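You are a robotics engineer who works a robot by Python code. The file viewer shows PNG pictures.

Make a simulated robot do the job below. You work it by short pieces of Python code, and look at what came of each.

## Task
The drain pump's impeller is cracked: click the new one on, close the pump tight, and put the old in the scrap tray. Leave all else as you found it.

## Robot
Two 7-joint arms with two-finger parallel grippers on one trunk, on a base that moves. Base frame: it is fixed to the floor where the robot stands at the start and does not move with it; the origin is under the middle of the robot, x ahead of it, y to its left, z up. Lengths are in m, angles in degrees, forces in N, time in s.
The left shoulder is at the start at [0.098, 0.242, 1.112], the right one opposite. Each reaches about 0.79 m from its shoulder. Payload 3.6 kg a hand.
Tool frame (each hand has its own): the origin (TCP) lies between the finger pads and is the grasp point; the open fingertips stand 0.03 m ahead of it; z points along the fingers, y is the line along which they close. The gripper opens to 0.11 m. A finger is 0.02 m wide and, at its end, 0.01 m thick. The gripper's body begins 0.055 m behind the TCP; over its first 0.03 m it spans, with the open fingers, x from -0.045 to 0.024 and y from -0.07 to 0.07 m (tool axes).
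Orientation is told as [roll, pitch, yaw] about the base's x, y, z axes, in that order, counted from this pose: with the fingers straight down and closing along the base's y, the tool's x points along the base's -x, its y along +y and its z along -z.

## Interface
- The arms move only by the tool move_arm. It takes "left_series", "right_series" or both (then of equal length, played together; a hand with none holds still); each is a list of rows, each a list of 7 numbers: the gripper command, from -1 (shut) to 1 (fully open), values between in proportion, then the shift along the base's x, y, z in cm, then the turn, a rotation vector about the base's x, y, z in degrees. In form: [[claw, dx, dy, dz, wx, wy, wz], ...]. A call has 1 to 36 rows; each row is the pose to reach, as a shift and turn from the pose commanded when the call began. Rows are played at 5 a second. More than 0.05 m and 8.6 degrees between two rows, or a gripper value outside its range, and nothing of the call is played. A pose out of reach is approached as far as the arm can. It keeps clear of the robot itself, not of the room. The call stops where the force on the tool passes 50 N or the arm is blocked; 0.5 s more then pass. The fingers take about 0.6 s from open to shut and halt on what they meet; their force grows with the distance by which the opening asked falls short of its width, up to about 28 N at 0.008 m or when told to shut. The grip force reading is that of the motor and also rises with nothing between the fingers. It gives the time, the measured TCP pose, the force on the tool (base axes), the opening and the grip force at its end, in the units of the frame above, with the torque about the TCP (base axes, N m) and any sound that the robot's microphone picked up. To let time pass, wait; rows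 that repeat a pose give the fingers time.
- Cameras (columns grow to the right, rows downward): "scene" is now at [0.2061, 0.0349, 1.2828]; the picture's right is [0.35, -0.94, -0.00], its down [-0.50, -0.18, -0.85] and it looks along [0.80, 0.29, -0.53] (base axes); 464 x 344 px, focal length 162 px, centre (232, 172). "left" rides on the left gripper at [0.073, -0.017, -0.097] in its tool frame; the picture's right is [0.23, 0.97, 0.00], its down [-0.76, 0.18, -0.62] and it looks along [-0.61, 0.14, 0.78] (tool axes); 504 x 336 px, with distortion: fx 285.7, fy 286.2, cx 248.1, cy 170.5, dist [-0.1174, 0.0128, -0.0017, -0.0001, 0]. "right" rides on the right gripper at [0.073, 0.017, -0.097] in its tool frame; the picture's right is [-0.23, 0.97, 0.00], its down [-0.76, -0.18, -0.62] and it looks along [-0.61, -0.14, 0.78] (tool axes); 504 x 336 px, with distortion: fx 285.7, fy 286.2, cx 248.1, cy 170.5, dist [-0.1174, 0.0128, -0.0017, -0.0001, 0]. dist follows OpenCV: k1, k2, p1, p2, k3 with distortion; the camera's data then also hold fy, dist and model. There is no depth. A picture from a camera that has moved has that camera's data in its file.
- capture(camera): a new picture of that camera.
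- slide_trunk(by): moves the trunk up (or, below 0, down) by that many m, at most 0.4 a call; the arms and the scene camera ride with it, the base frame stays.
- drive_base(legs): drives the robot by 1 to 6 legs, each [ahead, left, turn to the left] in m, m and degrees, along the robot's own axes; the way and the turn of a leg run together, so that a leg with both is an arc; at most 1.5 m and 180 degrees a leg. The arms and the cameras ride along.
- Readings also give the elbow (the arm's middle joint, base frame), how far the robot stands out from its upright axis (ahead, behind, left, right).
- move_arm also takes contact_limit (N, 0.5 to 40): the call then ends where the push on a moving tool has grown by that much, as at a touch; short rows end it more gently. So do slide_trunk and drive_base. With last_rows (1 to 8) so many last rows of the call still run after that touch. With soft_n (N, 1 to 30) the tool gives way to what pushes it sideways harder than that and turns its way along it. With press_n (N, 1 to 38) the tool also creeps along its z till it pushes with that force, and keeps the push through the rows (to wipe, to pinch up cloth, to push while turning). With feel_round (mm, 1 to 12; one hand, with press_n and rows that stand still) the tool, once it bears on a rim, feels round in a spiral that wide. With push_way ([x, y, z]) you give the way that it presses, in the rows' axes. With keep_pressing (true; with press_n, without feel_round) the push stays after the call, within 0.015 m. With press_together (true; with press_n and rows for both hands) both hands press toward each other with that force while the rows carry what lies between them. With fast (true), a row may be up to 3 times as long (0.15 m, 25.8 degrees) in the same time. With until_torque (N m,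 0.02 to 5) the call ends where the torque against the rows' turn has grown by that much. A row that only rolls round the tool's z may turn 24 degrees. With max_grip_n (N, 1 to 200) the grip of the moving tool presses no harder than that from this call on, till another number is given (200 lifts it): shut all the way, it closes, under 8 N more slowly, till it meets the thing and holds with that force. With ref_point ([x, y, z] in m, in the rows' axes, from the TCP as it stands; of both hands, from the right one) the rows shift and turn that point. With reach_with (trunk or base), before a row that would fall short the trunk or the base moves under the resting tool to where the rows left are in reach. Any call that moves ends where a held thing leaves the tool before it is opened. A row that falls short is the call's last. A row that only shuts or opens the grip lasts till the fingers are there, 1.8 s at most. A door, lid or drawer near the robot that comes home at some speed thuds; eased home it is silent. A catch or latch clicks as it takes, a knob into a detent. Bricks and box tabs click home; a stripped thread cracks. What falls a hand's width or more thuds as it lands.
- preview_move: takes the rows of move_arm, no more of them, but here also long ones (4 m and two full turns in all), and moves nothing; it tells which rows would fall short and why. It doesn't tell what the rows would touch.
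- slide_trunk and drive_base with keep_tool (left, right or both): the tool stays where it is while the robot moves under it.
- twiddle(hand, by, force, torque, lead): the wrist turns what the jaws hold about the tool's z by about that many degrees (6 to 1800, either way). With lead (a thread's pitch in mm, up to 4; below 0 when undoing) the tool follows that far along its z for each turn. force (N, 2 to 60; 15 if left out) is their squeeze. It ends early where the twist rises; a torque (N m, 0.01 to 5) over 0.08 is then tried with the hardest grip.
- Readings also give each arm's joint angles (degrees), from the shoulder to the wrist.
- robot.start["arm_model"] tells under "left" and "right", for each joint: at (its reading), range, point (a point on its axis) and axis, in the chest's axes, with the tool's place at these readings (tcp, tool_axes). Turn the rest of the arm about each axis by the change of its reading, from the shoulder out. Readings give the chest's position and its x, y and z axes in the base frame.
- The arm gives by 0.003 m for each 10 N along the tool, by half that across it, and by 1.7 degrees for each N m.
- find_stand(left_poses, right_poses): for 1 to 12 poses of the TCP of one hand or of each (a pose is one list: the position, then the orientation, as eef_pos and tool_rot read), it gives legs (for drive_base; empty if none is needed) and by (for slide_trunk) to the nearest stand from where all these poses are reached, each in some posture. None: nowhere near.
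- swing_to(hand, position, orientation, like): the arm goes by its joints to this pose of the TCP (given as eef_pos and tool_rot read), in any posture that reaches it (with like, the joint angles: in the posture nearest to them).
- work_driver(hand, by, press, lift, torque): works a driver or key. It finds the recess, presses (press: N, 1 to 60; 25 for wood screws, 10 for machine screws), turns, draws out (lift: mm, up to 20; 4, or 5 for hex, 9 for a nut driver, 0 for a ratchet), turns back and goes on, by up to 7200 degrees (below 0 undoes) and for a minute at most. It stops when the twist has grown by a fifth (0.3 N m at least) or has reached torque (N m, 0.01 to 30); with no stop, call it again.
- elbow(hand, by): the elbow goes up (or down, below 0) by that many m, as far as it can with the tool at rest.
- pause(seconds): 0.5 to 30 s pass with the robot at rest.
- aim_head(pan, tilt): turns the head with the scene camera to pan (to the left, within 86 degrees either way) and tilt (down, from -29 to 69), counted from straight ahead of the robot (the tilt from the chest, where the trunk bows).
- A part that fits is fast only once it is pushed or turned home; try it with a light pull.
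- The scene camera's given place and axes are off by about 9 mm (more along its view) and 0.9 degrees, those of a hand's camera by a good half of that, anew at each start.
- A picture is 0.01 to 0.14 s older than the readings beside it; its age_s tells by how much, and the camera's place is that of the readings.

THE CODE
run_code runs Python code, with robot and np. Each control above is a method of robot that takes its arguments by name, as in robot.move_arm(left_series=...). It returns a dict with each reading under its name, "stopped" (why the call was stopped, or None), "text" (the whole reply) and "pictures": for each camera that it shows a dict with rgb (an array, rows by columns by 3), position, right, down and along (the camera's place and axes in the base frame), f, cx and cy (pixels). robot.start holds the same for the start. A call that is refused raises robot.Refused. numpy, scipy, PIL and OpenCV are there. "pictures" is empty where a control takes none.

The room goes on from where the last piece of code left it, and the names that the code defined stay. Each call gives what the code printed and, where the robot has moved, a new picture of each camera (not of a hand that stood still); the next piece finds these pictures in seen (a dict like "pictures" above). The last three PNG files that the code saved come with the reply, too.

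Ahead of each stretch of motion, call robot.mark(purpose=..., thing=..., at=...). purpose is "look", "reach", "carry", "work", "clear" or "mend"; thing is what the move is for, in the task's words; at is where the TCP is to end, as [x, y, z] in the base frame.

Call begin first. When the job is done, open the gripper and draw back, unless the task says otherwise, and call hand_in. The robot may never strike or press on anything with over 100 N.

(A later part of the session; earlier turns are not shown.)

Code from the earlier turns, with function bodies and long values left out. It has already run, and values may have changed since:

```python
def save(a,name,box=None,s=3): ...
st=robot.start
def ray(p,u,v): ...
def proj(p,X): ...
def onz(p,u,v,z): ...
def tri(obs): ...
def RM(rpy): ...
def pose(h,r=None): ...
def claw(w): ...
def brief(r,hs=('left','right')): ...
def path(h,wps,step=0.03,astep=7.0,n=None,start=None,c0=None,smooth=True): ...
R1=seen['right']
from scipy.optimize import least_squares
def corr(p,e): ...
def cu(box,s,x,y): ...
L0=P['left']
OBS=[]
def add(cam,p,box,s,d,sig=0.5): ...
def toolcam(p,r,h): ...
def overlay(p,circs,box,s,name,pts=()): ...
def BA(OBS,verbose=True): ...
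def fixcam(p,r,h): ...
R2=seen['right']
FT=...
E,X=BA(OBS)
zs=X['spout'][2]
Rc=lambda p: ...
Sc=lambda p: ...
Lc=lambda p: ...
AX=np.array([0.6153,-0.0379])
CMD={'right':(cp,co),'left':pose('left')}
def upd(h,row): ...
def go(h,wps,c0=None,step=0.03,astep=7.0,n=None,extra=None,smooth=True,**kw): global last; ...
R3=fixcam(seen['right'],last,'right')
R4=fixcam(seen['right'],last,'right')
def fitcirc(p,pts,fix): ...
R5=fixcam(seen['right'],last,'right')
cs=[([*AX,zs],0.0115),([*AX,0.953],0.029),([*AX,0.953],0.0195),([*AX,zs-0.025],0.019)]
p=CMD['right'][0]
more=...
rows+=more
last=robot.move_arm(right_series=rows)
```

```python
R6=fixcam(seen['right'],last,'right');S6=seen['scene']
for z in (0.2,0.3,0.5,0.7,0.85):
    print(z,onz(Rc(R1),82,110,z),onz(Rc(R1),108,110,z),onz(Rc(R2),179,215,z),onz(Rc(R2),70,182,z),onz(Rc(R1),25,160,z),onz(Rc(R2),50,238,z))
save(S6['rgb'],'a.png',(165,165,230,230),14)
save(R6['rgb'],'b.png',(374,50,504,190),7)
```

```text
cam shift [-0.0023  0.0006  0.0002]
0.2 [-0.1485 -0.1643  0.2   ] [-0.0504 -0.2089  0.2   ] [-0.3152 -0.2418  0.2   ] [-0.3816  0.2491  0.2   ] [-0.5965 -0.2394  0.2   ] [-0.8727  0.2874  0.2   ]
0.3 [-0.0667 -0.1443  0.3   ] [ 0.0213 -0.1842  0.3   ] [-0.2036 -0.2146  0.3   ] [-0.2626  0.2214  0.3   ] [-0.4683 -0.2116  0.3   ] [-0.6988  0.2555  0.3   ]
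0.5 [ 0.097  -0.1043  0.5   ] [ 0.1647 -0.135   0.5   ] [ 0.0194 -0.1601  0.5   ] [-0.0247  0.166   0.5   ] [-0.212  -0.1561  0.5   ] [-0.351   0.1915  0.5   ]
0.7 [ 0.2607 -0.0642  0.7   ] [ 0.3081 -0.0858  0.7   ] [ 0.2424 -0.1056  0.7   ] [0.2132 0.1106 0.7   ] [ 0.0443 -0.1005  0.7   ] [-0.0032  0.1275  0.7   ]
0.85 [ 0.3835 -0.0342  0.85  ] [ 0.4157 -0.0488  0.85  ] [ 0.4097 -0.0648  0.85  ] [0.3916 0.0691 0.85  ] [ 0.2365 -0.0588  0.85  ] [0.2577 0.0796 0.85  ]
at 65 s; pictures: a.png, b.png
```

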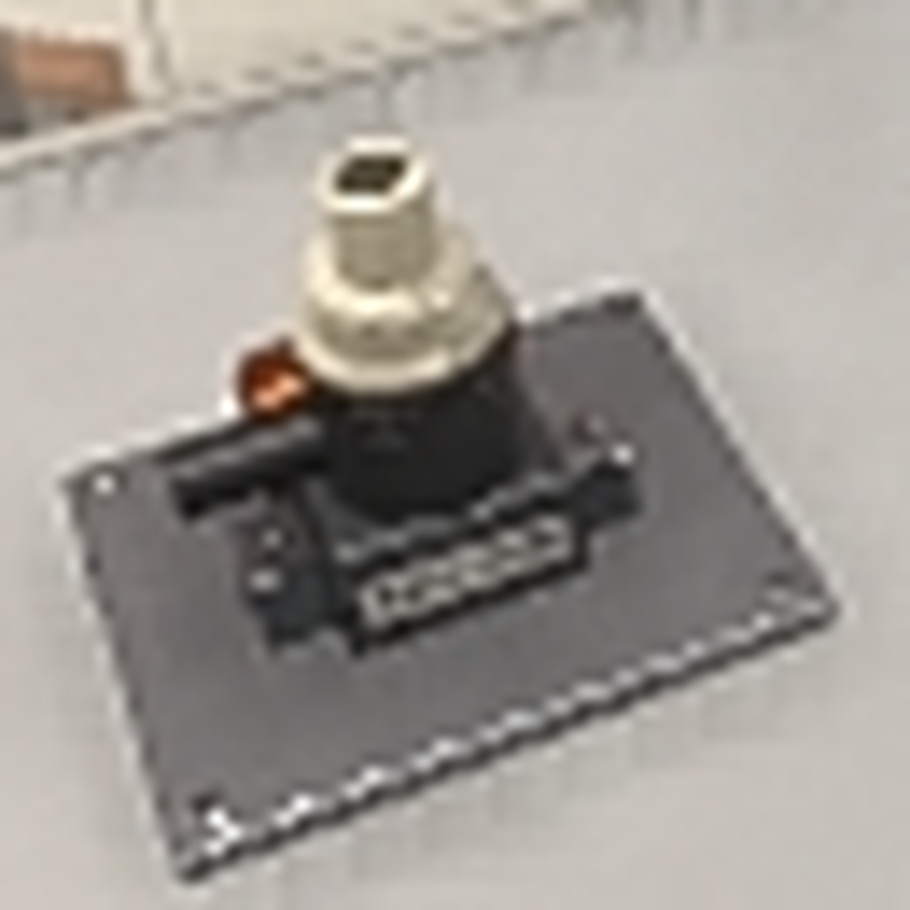

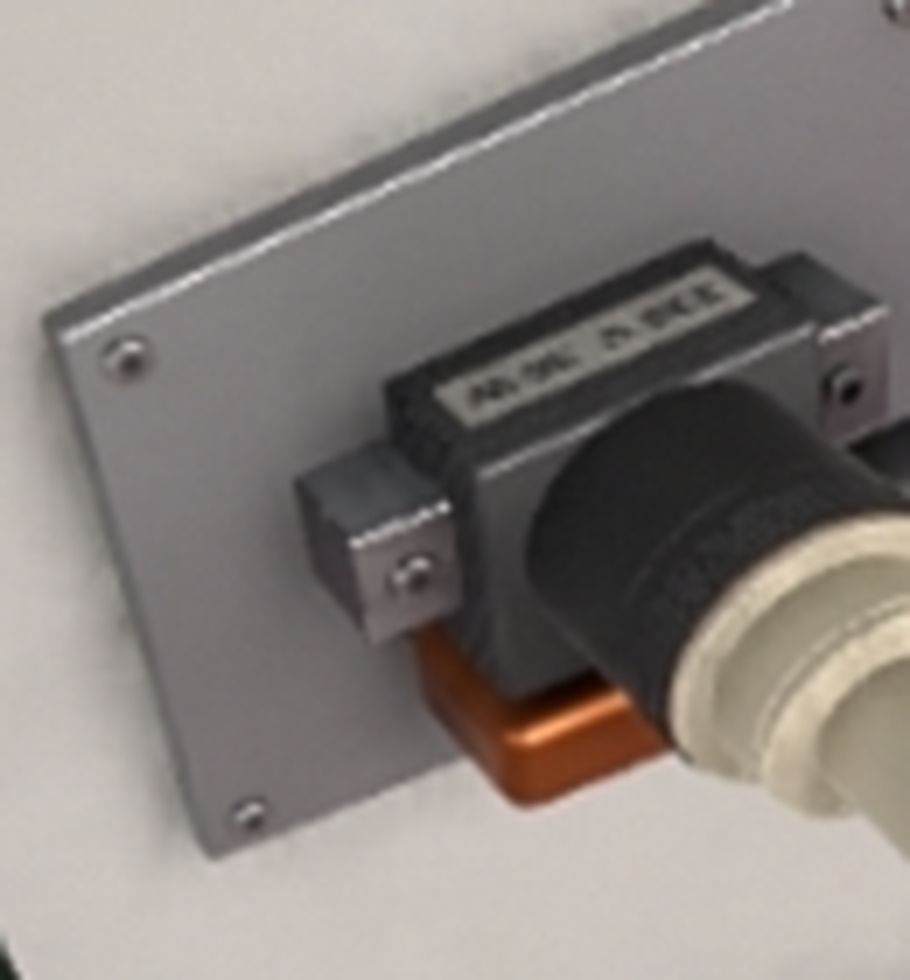

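```python
add('right',R5,(110,30),4,dict(sNR=(87,156),cNR=(24,135),sFL=(1014,296),cFL=(1066,306),spout=(544,594)),0.5)
add('right',R6,(374,50),7,dict(sNR=(128,358),cNR=(60,345),sFR=(252,817),cFR=(215,858)),0.5)
robot.mark(purpose='reach',thing='pump cover',at=[*AX,0.985])
last=robot.drive_base(legs=[[0.09,-0.06,0]]);brief(last);print(last['robot x, y, heading'])
last=robot.aim_head(pan=14,tilt=45)
CMD={h:pose(h) for h in('left','right')};print(CMD)
rows=path('left',[([AX[0]-0.005,AX[1]+0.01,1.06],[0,0,70],claw(0.06))],c0=1)
print(robot.preview_move(left_series=rows)['text'])
S7=robot.capture(camera='scene')['pictures']['scene'];r7=last
L1=fixcam(robot.capture(camera='left')['pictures']['left'],last,'left')
```

```text
t 66.9 stopped: None
  left pos [0.4398, 0.1554, 1.154] rot [-0.1, 0.1, 0.3] F [-0.6, 0.4, -0.4] T [-0.02, -0.04, 0.02] w 0.1099 g 0.1 
    q [132.6, 51.8, -75.4, 121.6, -107.9, 142.8, -156.5] elbow [0.3702, 0.4097, 1.2281]
  right pos [0.5402, -0.3092, 1.069] rot [-0.1, -0.2, -8.8] F [0.2, 0.6, 0.4] T [0.0, -0.04, -0.02] w 0.0572 g 27.6 
    q [145.5, 51.8, -115.5, 112.7, -98.1, 108.8, -151.1] elbow [0.3531, -0.5269, 1.2499]
[0.0873, -0.0598, 0.6]
{'left': (array([0.4402, 0.1555, 1.1537]), array([-0.1,  0.1,  0.3])), 'right': (array([ 0.5404, -0.3093,  1.0687]), array([-0.1, -0.1, -8.8]))}
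every row is in reach
cam shift [0.0002 0.0003 0.0007]
at 68 s; pictures: scene, right, left
```

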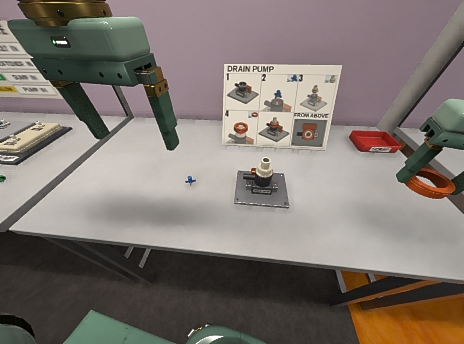

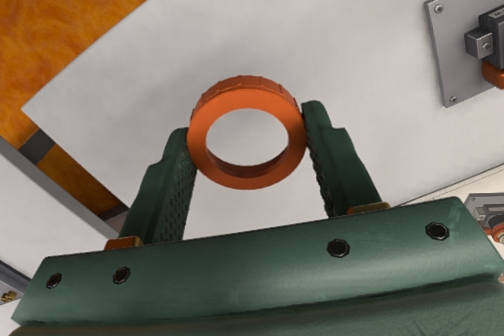

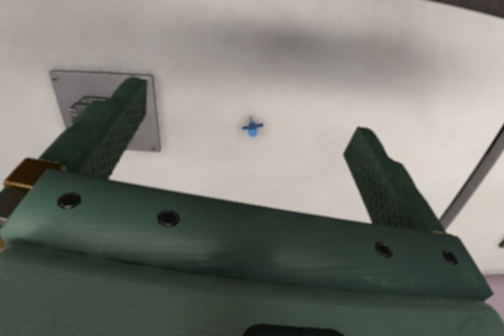

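```python
E,X=BA(OBS)
R7=fixcam(seen['right'],last,'right')
def avg(cam,n=6):
    ps=[robot.capture(camera=cam)['pictures'][cam] for _ in range(n)]
    q=dict(ps[-1]);q['rgb']=np.mean([p['rgb'].astype(float) for p in ps],0);return q
save(avg('scene',4)['rgb'],'a.png',(215,60,350,155),8)
overlay(Rc(R7),[],(404,0,504,120),7,'b.png',[X[k] for k in X])
overlay(Lc(L1),[],(40,55,280,170),5,'c.png',[X[k] for k in X])
```

```text
cost 28.656459175626168 125 finger [-0.0003  0.0005 -0.0004]
{'scene': array([-0.0059,  0.0052, -0.0044, -0.01  , -0.01  ,  0.0056]), 'right': array([ 0.0004, -0.0003, -0.0035, -0.005 , -0.0009, -0.0003]), 'left': array([-0., -0.,  0., -0., -0.,  0.])}
cFL [0.6775 0.0519 0.8579] [0.0006 0.0004 0.0015]
cFR [ 0.7007 -0.1056  0.8579] [0.0003 0.0003 0.0015]
cNL [0.5452 0.0328 0.858 ] [0.0004 0.0003 0.0015]
cNR [ 0.5681 -0.1249  0.8579] [0.0003 0.0003 0.0014]
sFL [0.6701 0.0414 0.8596] [0.0006 0.0004 0.0015]
sFR [ 0.6902 -0.0982  0.8595] [0.0003 0.0003 0.0015]
sNL [0.5549 0.0249 0.8596] [0.0004 0.0003 0.0015]
sNR [ 0.5753 -0.1147  0.8596] [0.0002 0.0003 0.0015]
spout [ 0.6151 -0.0376  0.9767] [0.0002 0.0002 0.0014]
cam shift [-0.0024  0.0005 -0.0007]
at 68 s; pictures: a.png, b.png, c.png
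```

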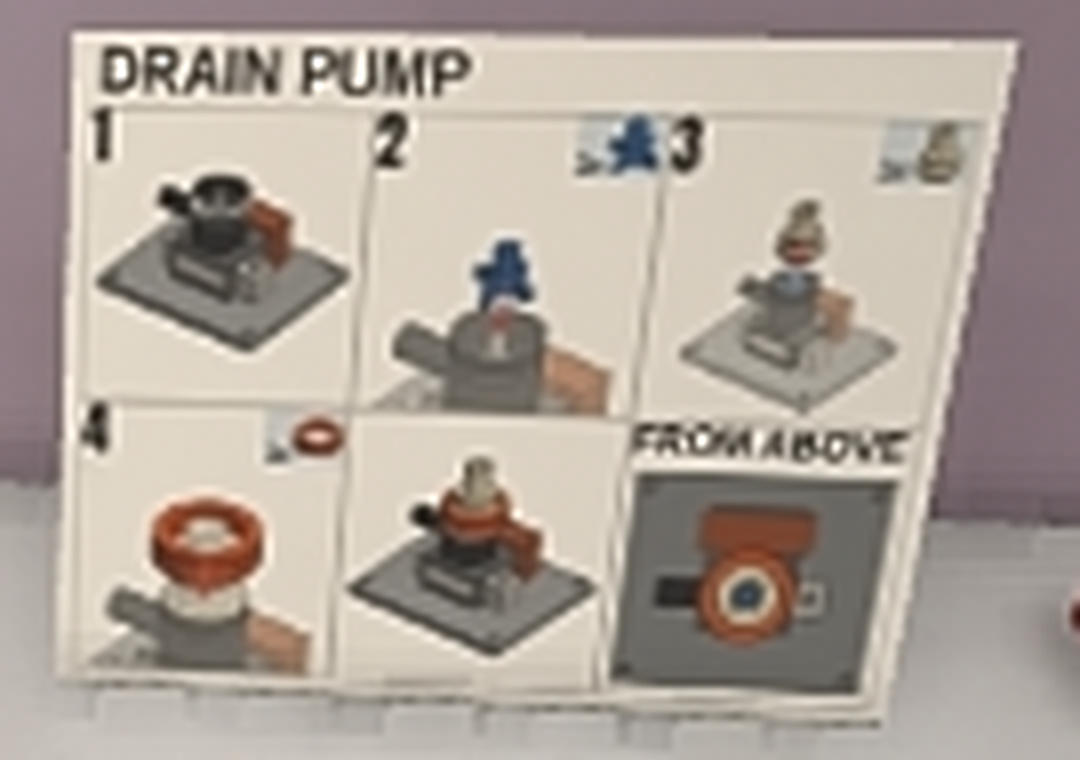

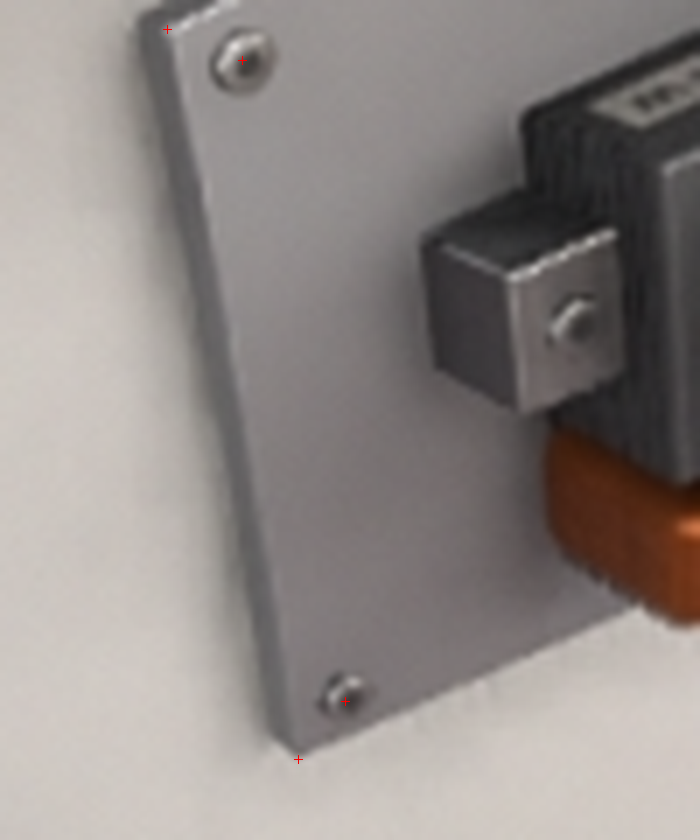

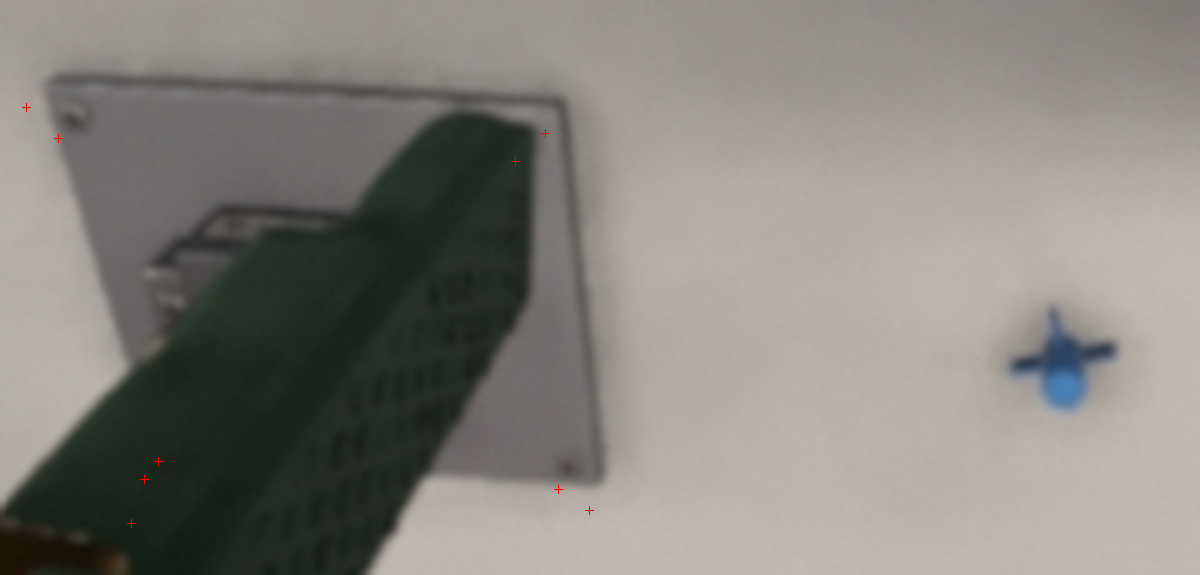

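```python
add('left',L1,(40,55),5,dict(sNR=(73,116),cNR=(47,88),cNL=(564,103),cFL=(603,482),sFL=(571,465),newtop=(1064,389)),0.6)
L0=fixcam(L0,st,'left')
add('left',L0,(10,60),5,dict(sNR=(102,309),cNR=(76,286),newtop=(987,543)),0.6)
FT+=[('left',(1,-1),0.1099,cu((10,60),5,685,101)),('left',(-1,-1),0.1099,cu((10,60),5,679,272))]
AX=np.array([0.6151,-0.0376])
robot.mark(purpose='reach',thing='pump cover',at=[*AX,0.985])
go('left',[([AX[0],AX[1],1.04],[0,0,55],claw(0.055))],c0=1)
L2=fixcam(avg('left'),last,'left')
overlay(Lc(L2),[([*AX,zs],0.0115)],(130,0,380,190),5,'a.png',[X[k] for k in X])
save(L1['rgb'],'b.png',(330,110,410,200),8)
```

```text
cam shift [-0.0004  0.0004 -0.0004]
t 71.9 stopped: None
  left pos [0.6162, -0.0382, 1.0412] rot [0.0, 0.2, 55.0] F [-0.2, 0.1, -0.7] T [0.02, 0.0, 0.02] w 0.0562 g 0.1 
    q [112.4, 11.8, -81.9, 80.6, -126.5, 126.5, -99.6] elbow [0.4911, 0.2183, 1.1716]
  >> left joints allow a turn about the tool's z of: [80.0, -290.0]
  cmd (array([ 0.6151, -0.0376,  1.04  ]), array([ 0.,  0., 55.]))
cam shift [ 0.0007 -0.0003  0.0002]
at 72 s; pictures: scene, left, a.png, b.png
```

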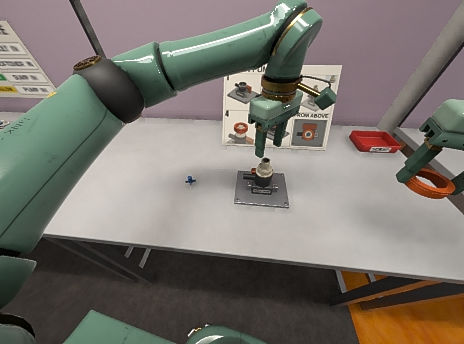

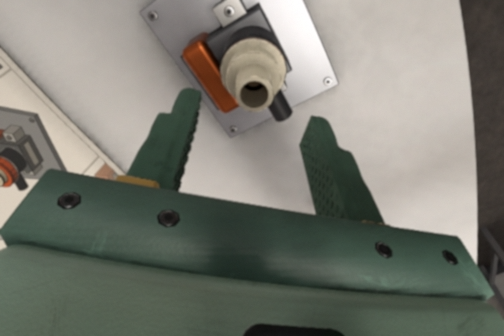

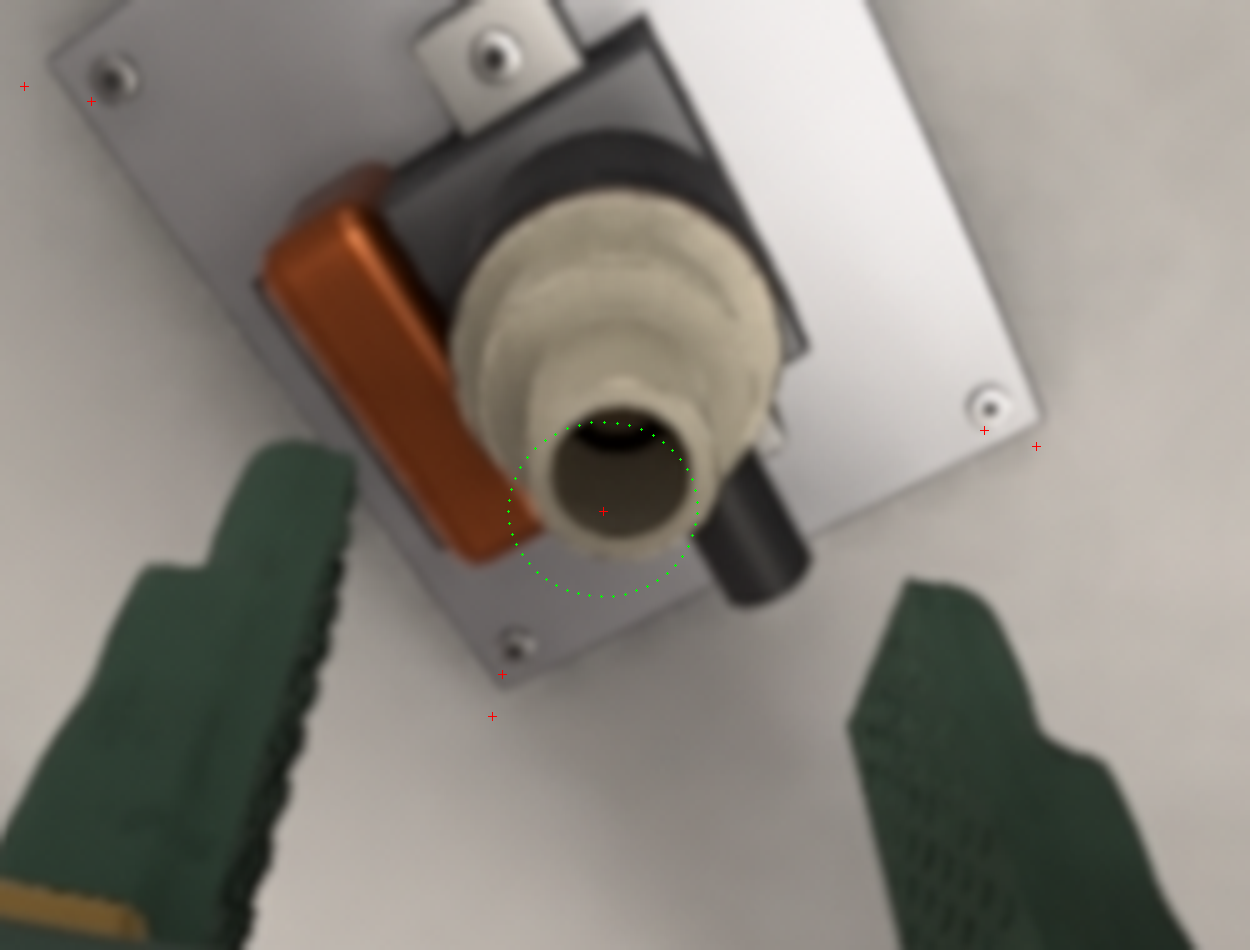

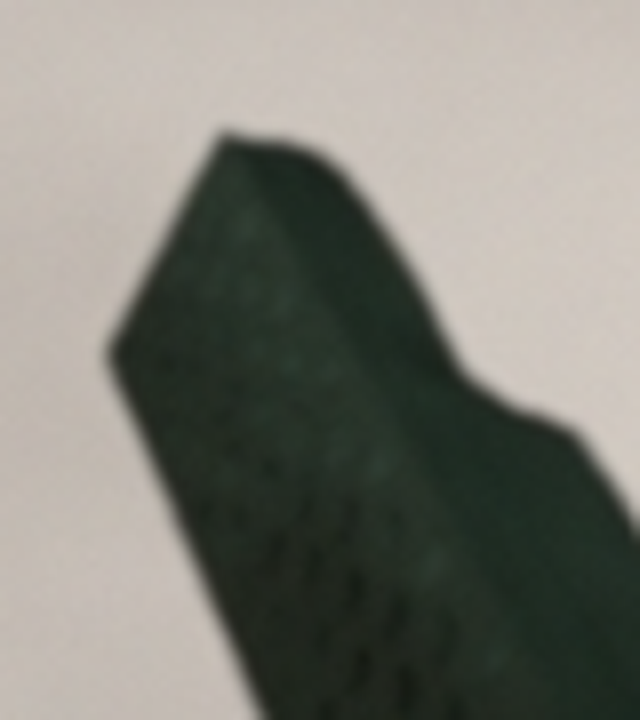

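```python
add('left',L2,(130,0),5,dict(sFR=(113,80),cFR=(46,61),sNL=(990,409),cNL=(1044,420),sFL=(514,651),cFL=(505,688),spout=(621,472)),0.5)
FT+=[('left',(1,1),0.1099,cu((330,110),8,222,128)),('left',(-1,1),0.1099,cu((330,110),8,104,353)),('left',(1,1),0.0562,cu((130,0),5,906,576)),('left',(-1,1),0.0562,cu((130,0),5,846,724)),('left',(1,-1),0.0562,cu((130,0),5,356,455))]
E,X=BA(OBS)
for c,p,k,uv,sg in OBS:
    if c=='left': print(k,proj(Lc(p),X[k])-uv)
```

```text
cost 46.79190154668418 171 finger [-0.0003  0.0008  0.0009]
{'scene': array([-0.006 ,  0.0057, -0.004 , -0.0107, -0.0101,  0.0054]), 'right': array([ 0.0005, -0.001 , -0.0032, -0.0054, -0.001 , -0.0007]), 'left': array([-0.002 ,  0.0052, -0.0034, -0.004 , -0.0018, -0.0021])}
cFL [0.6773 0.0521 0.8568] [0.0004 0.0003 0.0013]
cFR [ 0.701  -0.1056  0.8568] [0.0003 0.0003 0.0013]
cNL [0.5448 0.0331 0.8568] [0.0003 0.0003 0.0013]
cNR [ 0.5681 -0.1248  0.8569] [0.0002 0.0003 0.0013]
newtop [0.5949 0.1956 0.8704] [0.0039 0.0009 0.0059]
sFL [0.6701 0.0417 0.8589] [0.0004 0.0003 0.0013]
sFR [ 0.6904 -0.0979  0.8589] [0.0003 0.0003 0.0013]
sNL [0.5551 0.0252 0.859 ] [0.0003 0.0003 0.0013]
sNR [ 0.5752 -0.1147  0.8589] [0.0002 0.0003 0.0013]
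spout [ 0.6152 -0.0375  0.9759] [0.0002 0.0001 0.0012]
sNR [0.7507 0.0248]
cNR [-0.2915 -0.5189]
cNL [-0.5605  1.3519]
cFL [-0.1522  0.9681]
sFL [0.1173 0.5396]
newtop [0.0166 0.0211]
sNR [-0.0622  0.2024]
cNR [-0.5822 -0.4913]
newtop [-0.0185 -0.0231]
sFR [-0.0134 -0.3744]
cFR [0.2141 0.0391]
sNL [ 0.2663 -0.5365]
cNL [ 0.0998 -0.0516]
sFL [ 0.2706 -0.7093]
cFL [0.0813 0.0426]
spout [ 0.1206 -0.5248]
at 72 s; pictures: none, as the robot has not moved
```

```python
AX=X['spout'][:2].copy();zs=X['spout'][2]
robot.mark(purpose='reach',thing='pump cover',at=[*AX,0.985])
go('left',[([AX[0]-0.0004,AX[1]+0.0003,0.984],[0,0,55],claw(0.04))],c0=claw(0.055),step=0.015,extra=[-1,-1])
L3=fixcam(avg('left',3),last,'left');COVER_GRIP=(CMD['left'],pose('left'))
overlay(Lc(L3),[([*AX,zs],0.0115),([*AX,0.939],0.025)],(150,10,360,190),5,'a.png',[X[k] for k in X])
```

```text
t 74.2 stopped: None
  left pos [0.6138, -0.0385, 0.9841] rot [0.0, 0.1, 55.0] F [0.1, 0.0, 0.4] T [0.02, -0.01, 0.02] w 0.022 g 27.6 
    q [105.9, 12.8, -83.3, 84.4, -128.8, 120.8, -94.6] elbow [0.4965, 0.2253, 1.1385]
  >> left joints allow a turn about the tool's z of: [80.0, -280.0]
  cmd (array([ 0.6148, -0.0372,  0.984 ]), array([ 0.,  0., 55.]))
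cam shift [0.0007 0.0001 0.0001]
at 74 s; pictures: scene, left, a.png
```

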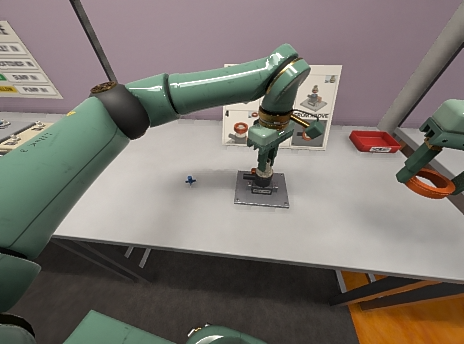

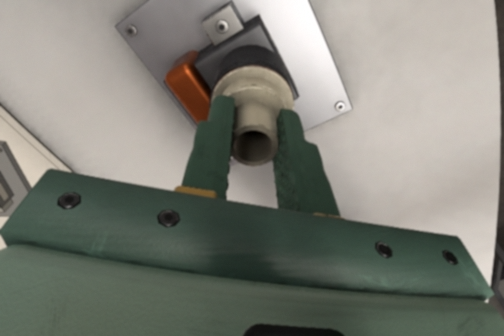

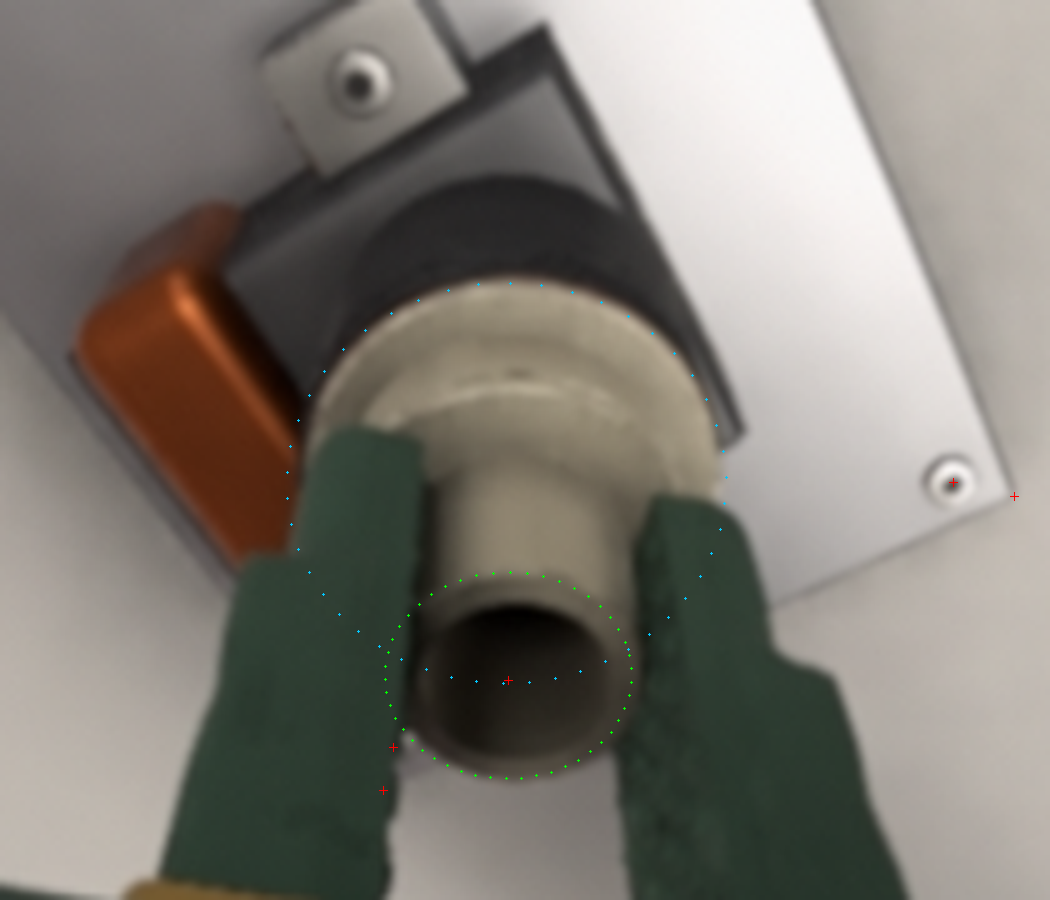

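```python
COV=np.array([0.665,0.125])
robot.mark(purpose='carry',thing='pump cover',at=[*COV,0.905])
p=CMD['left'][0]
go('left',[(p+[0,0,0.04],[0,0,55],-1),(p+[0.012,0.04,0.05],[0,0,55],-1)],step=0.014)
S8=avg('scene',3);R8=fixcam(avg('right',3),last,'right');L4=fixcam(avg('left',3),last,'left');r8=last
save(S8['rgb'],'a.png',(220,125,300,210),12)
save(L4['rgb'],'b.png',(150,0,360,180),5)
```

```text
t 76.3 stopped: None
  left pos [0.6272, 0.0007, 1.0337] rot [0.0, 0.1, 55.0] F [0.6, 0.2, 0.3] T [0.01, -0.03, 0.01] w 0.022 g 28.4 
    q [112.0, 17.6, -82.8, 83.2, -126.4, 125.7, -102.5] elbow [0.4882, 0.2484, 1.1664]
  >> left joints allow a turn about the tool's z of: [70.0, -290.0]
  cmd (array([0.6268, 0.0028, 1.034 ]), array([ 0.,  0., 55.]))
cam shift [-0.0024  0.0004 -0.0007]
cam shift [ 0.0007 -0.0012 -0.0005]
at 76 s; pictures: scene, left, a.png, b.png
```

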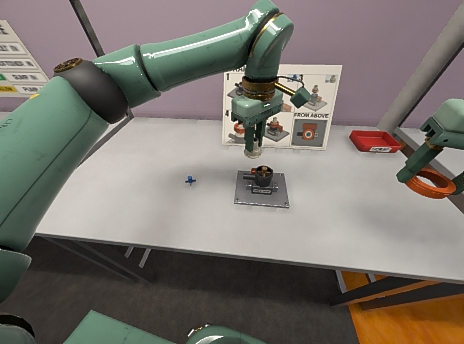

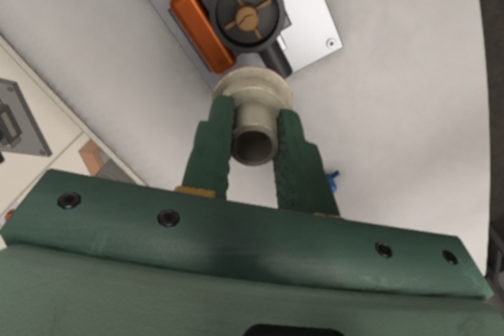

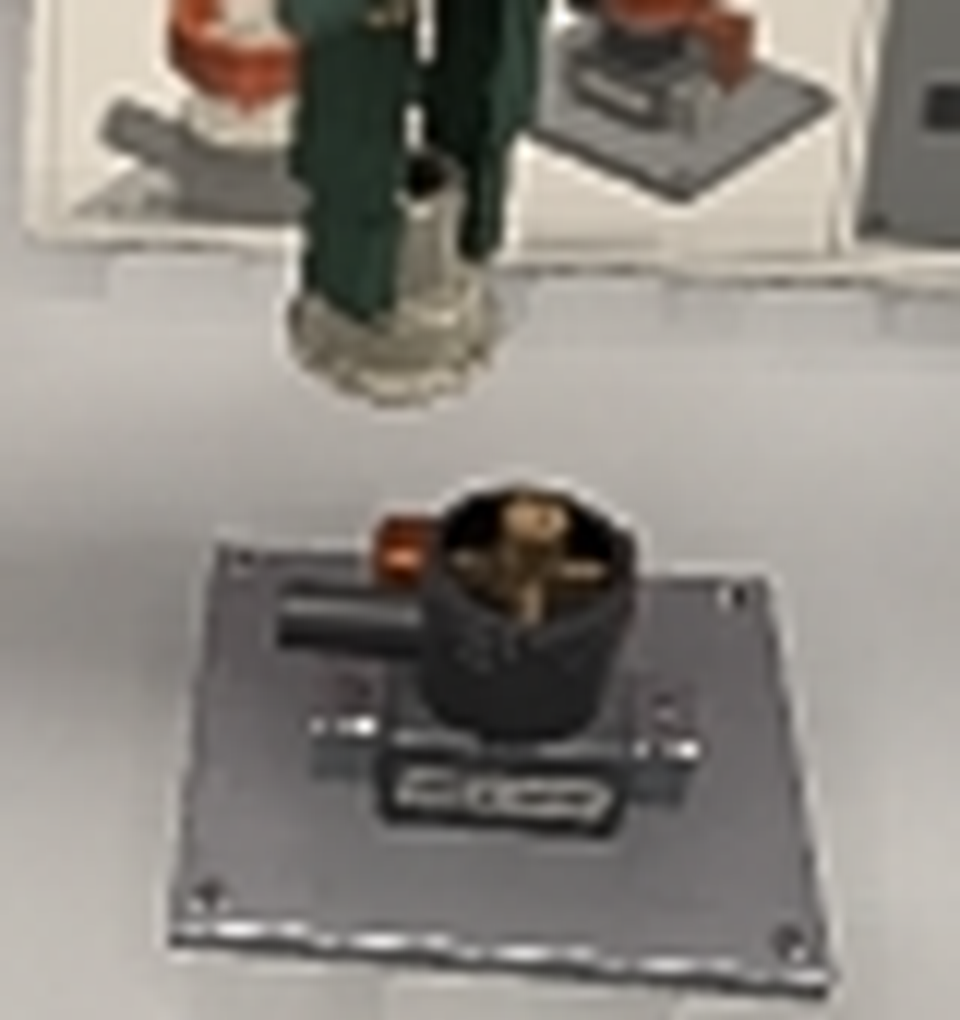

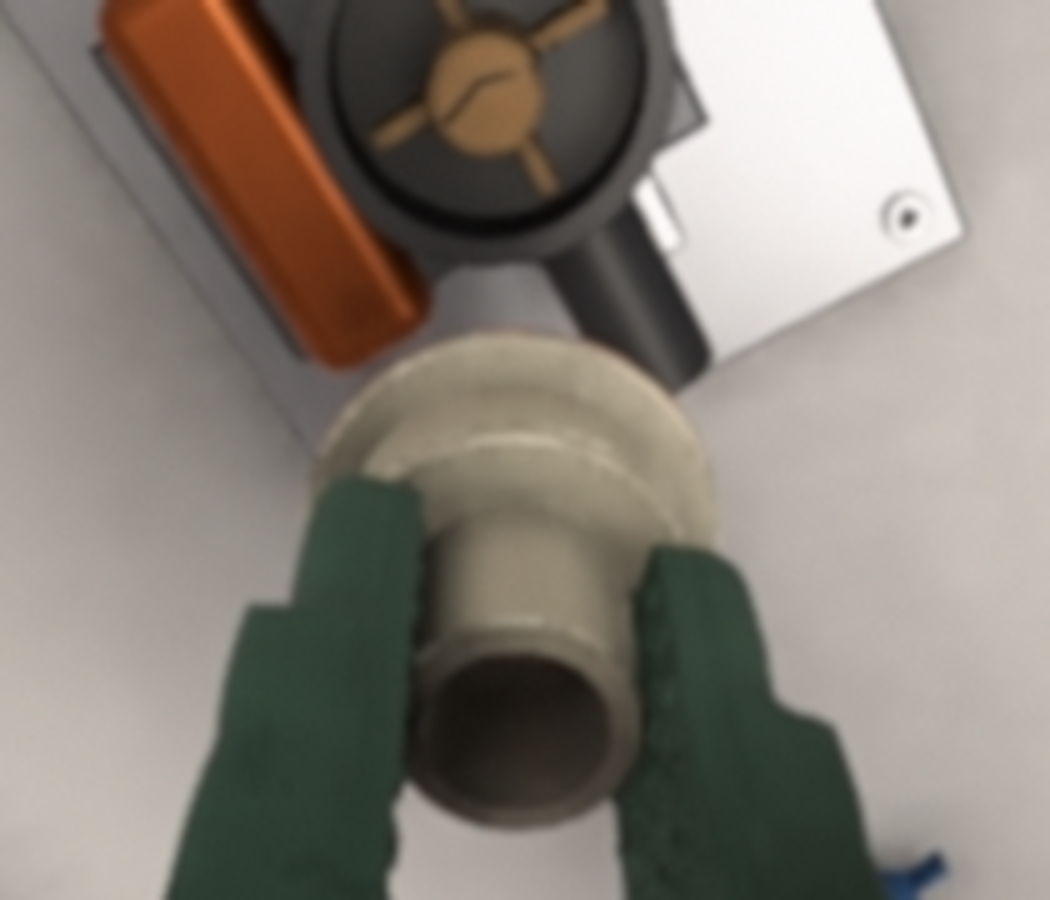

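```python
robot.mark(purpose='carry',thing='pump cover',at=[*COV,0.905])
go('left',[([COV[0]-0.008,COV[1]-0.022,1.0],[0,0,55],-1),([*COV,0.96],[0,0,55],-1),([*COV,0.92],[0,0,55],-1)],step=0.03)
go('left',[([*COV,0.895],[0,0,55],-1)],n=10,smooth=False,contact_limit=3)
```

```text
t 78.8 stopped: None
  left pos [0.6641, 0.1258, 0.9204] rot [0.0, 0.1, 55.0] F [0.3, -0.2, -0.9] T [0.02, -0.02, 0.0] w 0.022 g 27.8 
    q [99.7, 33.9, -86.1, 85.6, -129.3, 112.5, -110.5] elbow [0.459, 0.3294, 1.1017]
  >> left joints allow a turn about the tool's z of: [70.0, -300.0]
  cmd (array([0.665, 0.125, 0.92 ]), array([ 0.,  0., 55.]))
t 81.2 stopped: stopped in row 9 (left hand): the force on the tool changed by as much as was asked; the commanded pose now lies on the row's line, as far along as the tool got
  left pos [0.6645, 0.1251, 0.9019] rot [0.1, -0.1, 55.1] F [-1.1, 0.7, 0.2] T [0.0, 0.0, -0.01] w 0.022 g 28.1 
    q [97.7, 33.6, -86.3, 85.2, -129.8, 110.3, -109.5] elbow [0.4599, 0.328, 1.0919]
  >> left joints allow a turn about the tool's z of: [70.0, -300.0]
  >> stopped in row 9 (left hand): the force on the tool changed by as much as was asked; the commanded pose now lies on the row's line, as far along as the tool got
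  cmd (array([0.6645, 0.1251, 0.9019]), array([ 0.1, -0.1, 55.1]))
at 81 s; pictures: scene, left
```

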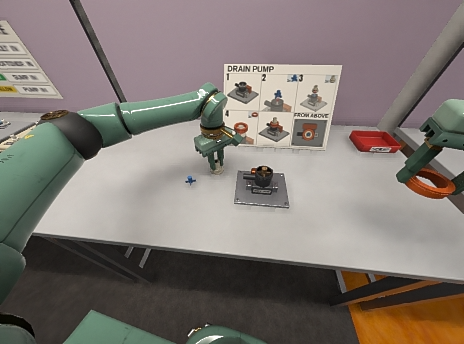

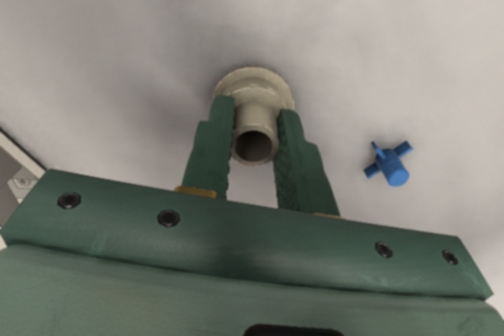

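```python
COVER_DOWN=pose('left')
L5=fixcam(avg('left',4),last,'left');S9=avg('scene',4)
save(L5['rgb'],'a.png',(350,125,430,200),12)
save(S9['rgb'],'b.png',(175,150,235,200),16)
add('scene',S8,(220,125),12,dict(cNL=(170,928),cNR=(832,982),cFR=(766,580),cFL=(219,546),oldtop=(535,517)))
add('left',L4,(150,0),5,dict(sNL=(907,217),cNL=(967,232),oldtop=(486,94)),0.5)
add('left',L3,(150,10),5,dict(sNL=(952,484),cNL=(1014,497)),0.5)
E,X=BA(OBS)
for z in(0.94,0.945,0.95):print(z,onz(Sc(S8),*cu((220,125),12,535,517),z),onz(Lc(L4),*cu((150,0),5,486,94),z))
```

```text
cam shift [ 0.0006  0.0002 -0.0009]
cost 50.35902212485473 191 finger [-0.0003  0.0009  0.0008]
{'scene': array([-0.0059,  0.0055, -0.0042, -0.0107, -0.0103,  0.0054]), 'right': array([ 0.0005, -0.001 , -0.0033, -0.0054, -0.001 , -0.0003]), 'left': array([-0.002 ,  0.0052, -0.0036, -0.0043, -0.0016, -0.0017])}
cFL [0.6773 0.0521 0.8569] [0.0004 0.0003 0.0013]
cFR [ 0.701  -0.1056  0.8569] [0.0003 0.0003 0.0013]
cNL [0.5449 0.033  0.8569] [0.0003 0.0003 0.0013]
cNR [ 0.5681 -0.1248  0.857 ] [0.0002 0.0003 0.0013]
newtop [0.5949 0.1957 0.8707] [0.0039 0.0009 0.0059]
oldtop [ 0.6156 -0.0374  0.9466] [0.0004 0.0005 0.0025]
sFL [0.6701 0.0418 0.8591] [0.0004 0.0003 0.0013]
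sFR [ 0.6904 -0.0979  0.859 ] [0.0003 0.0003 0.0013]
sNL [0.5553 0.0252 0.8592] [0.0003 0.0003 0.0013]
sNR [ 0.5752 -0.1147  0.8591] [0.0002 0.0003 0.0013]
spout [ 0.6152 -0.0375  0.9759] [0.0002 0.0001 0.0012]
0.94 [ 0.6228 -0.037   0.94  ] [ 0.6161 -0.0363  0.94  ]
0.945 [ 0.6175 -0.037   0.945 ] [ 0.6157 -0.0371  0.945 ]
0.95 [ 0.6121 -0.0369  0.95  ] [ 0.6154 -0.0379  0.95  ]
at 81 s; pictures: a.png, b.png
```

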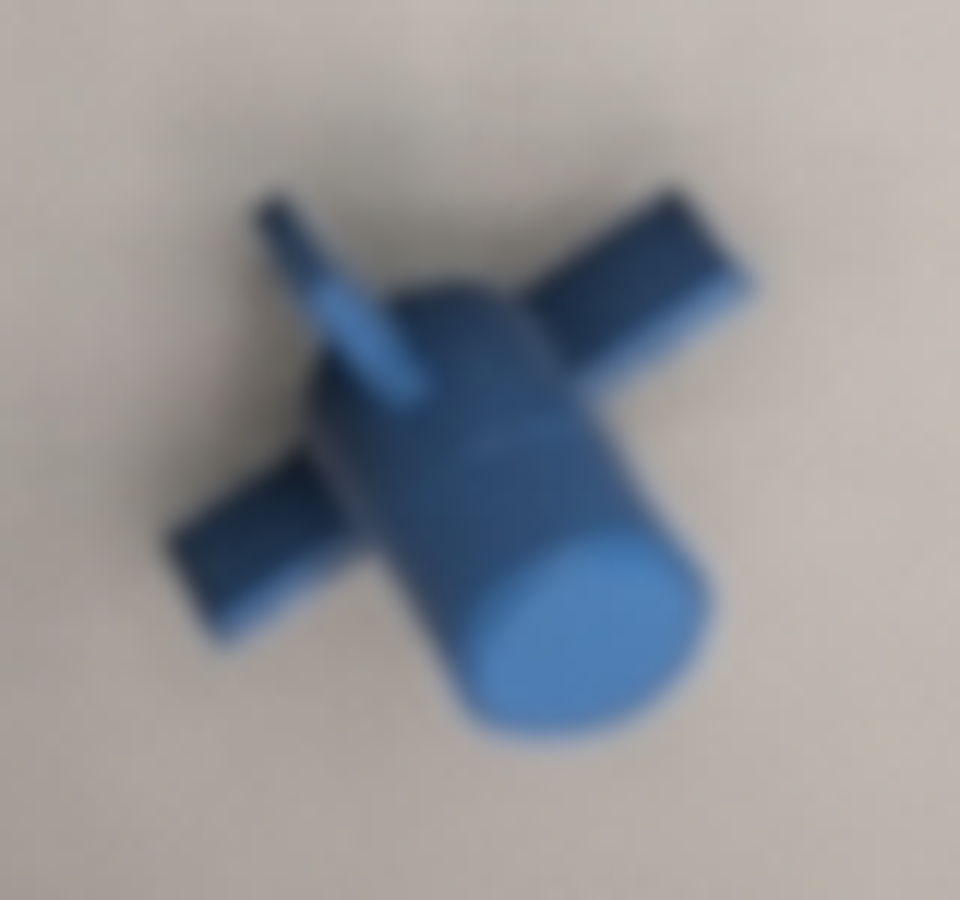

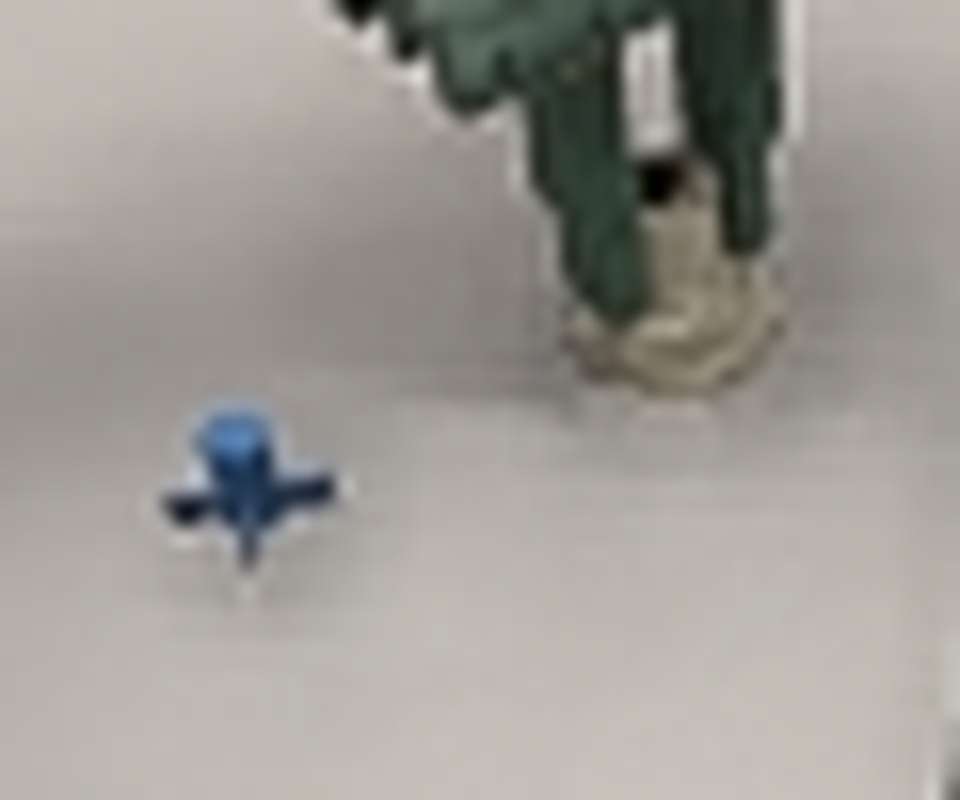

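```python
add('left',L5,(350,125),12,dict(newtop=(588,635)),0.5)
add('scene',S9,(175,150),16,dict(newtop=(234,433)),0.5)
E,X=BA(OBS,False);print(X['newtop'])
for z in (0.85,0.852):print(z,[onz(Lc(L5),*cu((350,125),12,*q),z) for q in[(672,185),(165,545),(268,197)]])
for z in (0.858,0.86,0.862):print(z,[onz(Lc(L5),*cu((350,125),12,*q),z) for q in[(745,280),(220,635),(330,295)]])
for z in (0.925,0.93,0.935):print(z,[onz(Lc(L4),*cu((150,0),5,*q),z) for q in[(376,143),(608,5),(549,194)]],[onz(Sc(S8),*cu((220,125),12,*q),z) for q in[(453,559),(607,571)]])
robot.mark(purpose='clear',thing='pump cover',at=[*COV,0.96])
p=CMD['left'][0]
rows=[[claw(0.038),0,0,0,0,0,0]]*2+path('left',[(p+[0,0,0.05],[0,0,55],claw(0.038)),([p[0]-0.012,p[1]-0.04,0.995],[0,0,55],claw(0.038)),([AX[0]+0.006,AX[1]+0.02,0.998],[0,0,55],claw(0.032)),([*AX,0.99],[0,0,55],claw(0.03))],start=CMD['left'],step=0.025)
last=robot.move_arm(left_series=rows[:2]);
robot.mark(purpose='reach',thing='old impeller',at=[*AX,0.967])
last=robot.move_arm(left_series=rows[2:]);upd('left',rows[-1]);brief(last,['left'])
L6=fixcam(avg('left',4),last,'left');S10=avg('scene',3)
cs=[([*AX,0.947],0.0065),([*AX,0.936],0.024),([*AX,0.936],0.02)]
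overlay(Lc(L6),cs,(195,35,315,145),9,'a.png')
overlay(Sc(S10),cs,(195,140,300,210),10,'b.png')
```

```text
[0.5936 0.1955 0.8726]
0.85 [array([0.5792, 0.1867, 0.85  ]), array([0.61  , 0.2018, 0.85  ]), array([0.6012, 0.1791, 0.85  ])]
0.852 [array([0.58 , 0.185, 0.852]), array([0.6104, 0.1999, 0.852 ]), array([0.6017, 0.1775, 0.852 ])]
0.858 [array([0.5787, 0.1879, 0.858 ]), array([0.6093, 0.2022, 0.858 ]), array([0.6007, 0.1803, 0.858 ])]
0.86 [array([0.5795, 0.1861, 0.86  ]), array([0.6097, 0.2003, 0.86  ]), array([0.6012, 0.1786, 0.86  ])]
0.862 [array([0.5803, 0.1843, 0.862 ]), array([0.6101, 0.1983, 0.862 ]), array([0.6018, 0.177 , 0.862 ])]
0.925 [array([ 0.6337, -0.0337,  0.925 ]), array([ 0.5979, -0.0384,  0.925 ]), array([ 0.6139, -0.0183,  0.925 ])] [array([ 0.6193, -0.0195,  0.925 ]), array([ 0.624, -0.056,  0.925])]
0.93 [array([ 0.633 , -0.0345,  0.93  ]), array([ 0.598 , -0.0391,  0.93  ]), array([ 0.6136, -0.0194,  0.93  ])] [array([ 0.6143, -0.0198,  0.93  ]), array([ 0.6189, -0.0557,  0.93  ])]
0.935 [array([ 0.6322, -0.0353,  0.935 ]), array([ 0.5981, -0.0398,  0.935 ]), array([ 0.6133, -0.0206,  0.935 ])] [array([ 0.6092, -0.02  ,  0.935 ]), array([ 0.6138, -0.0554,  0.935 ])]
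t 84.9 stopped: None
  left pos [0.6151, -0.0391, 0.9898] rot [-0.3, 0.1, 55.1] F [-0.2, -0.3, -0.1] T [-0.01, -0.02, 0.02] w 0.0313 g 0.2 
    q [106.8, 12.6, -83.4, 83.6, -128.0, 120.8, -94.9] elbow [0.4975, 0.2221, 1.1375]
  >> left joints allow a turn about the tool's z of: [80.0, -280.0]
cam shift [-0.0002 -0.0007  0.0008]
at 85 s; pictures: scene, left, a.png, b.png
```

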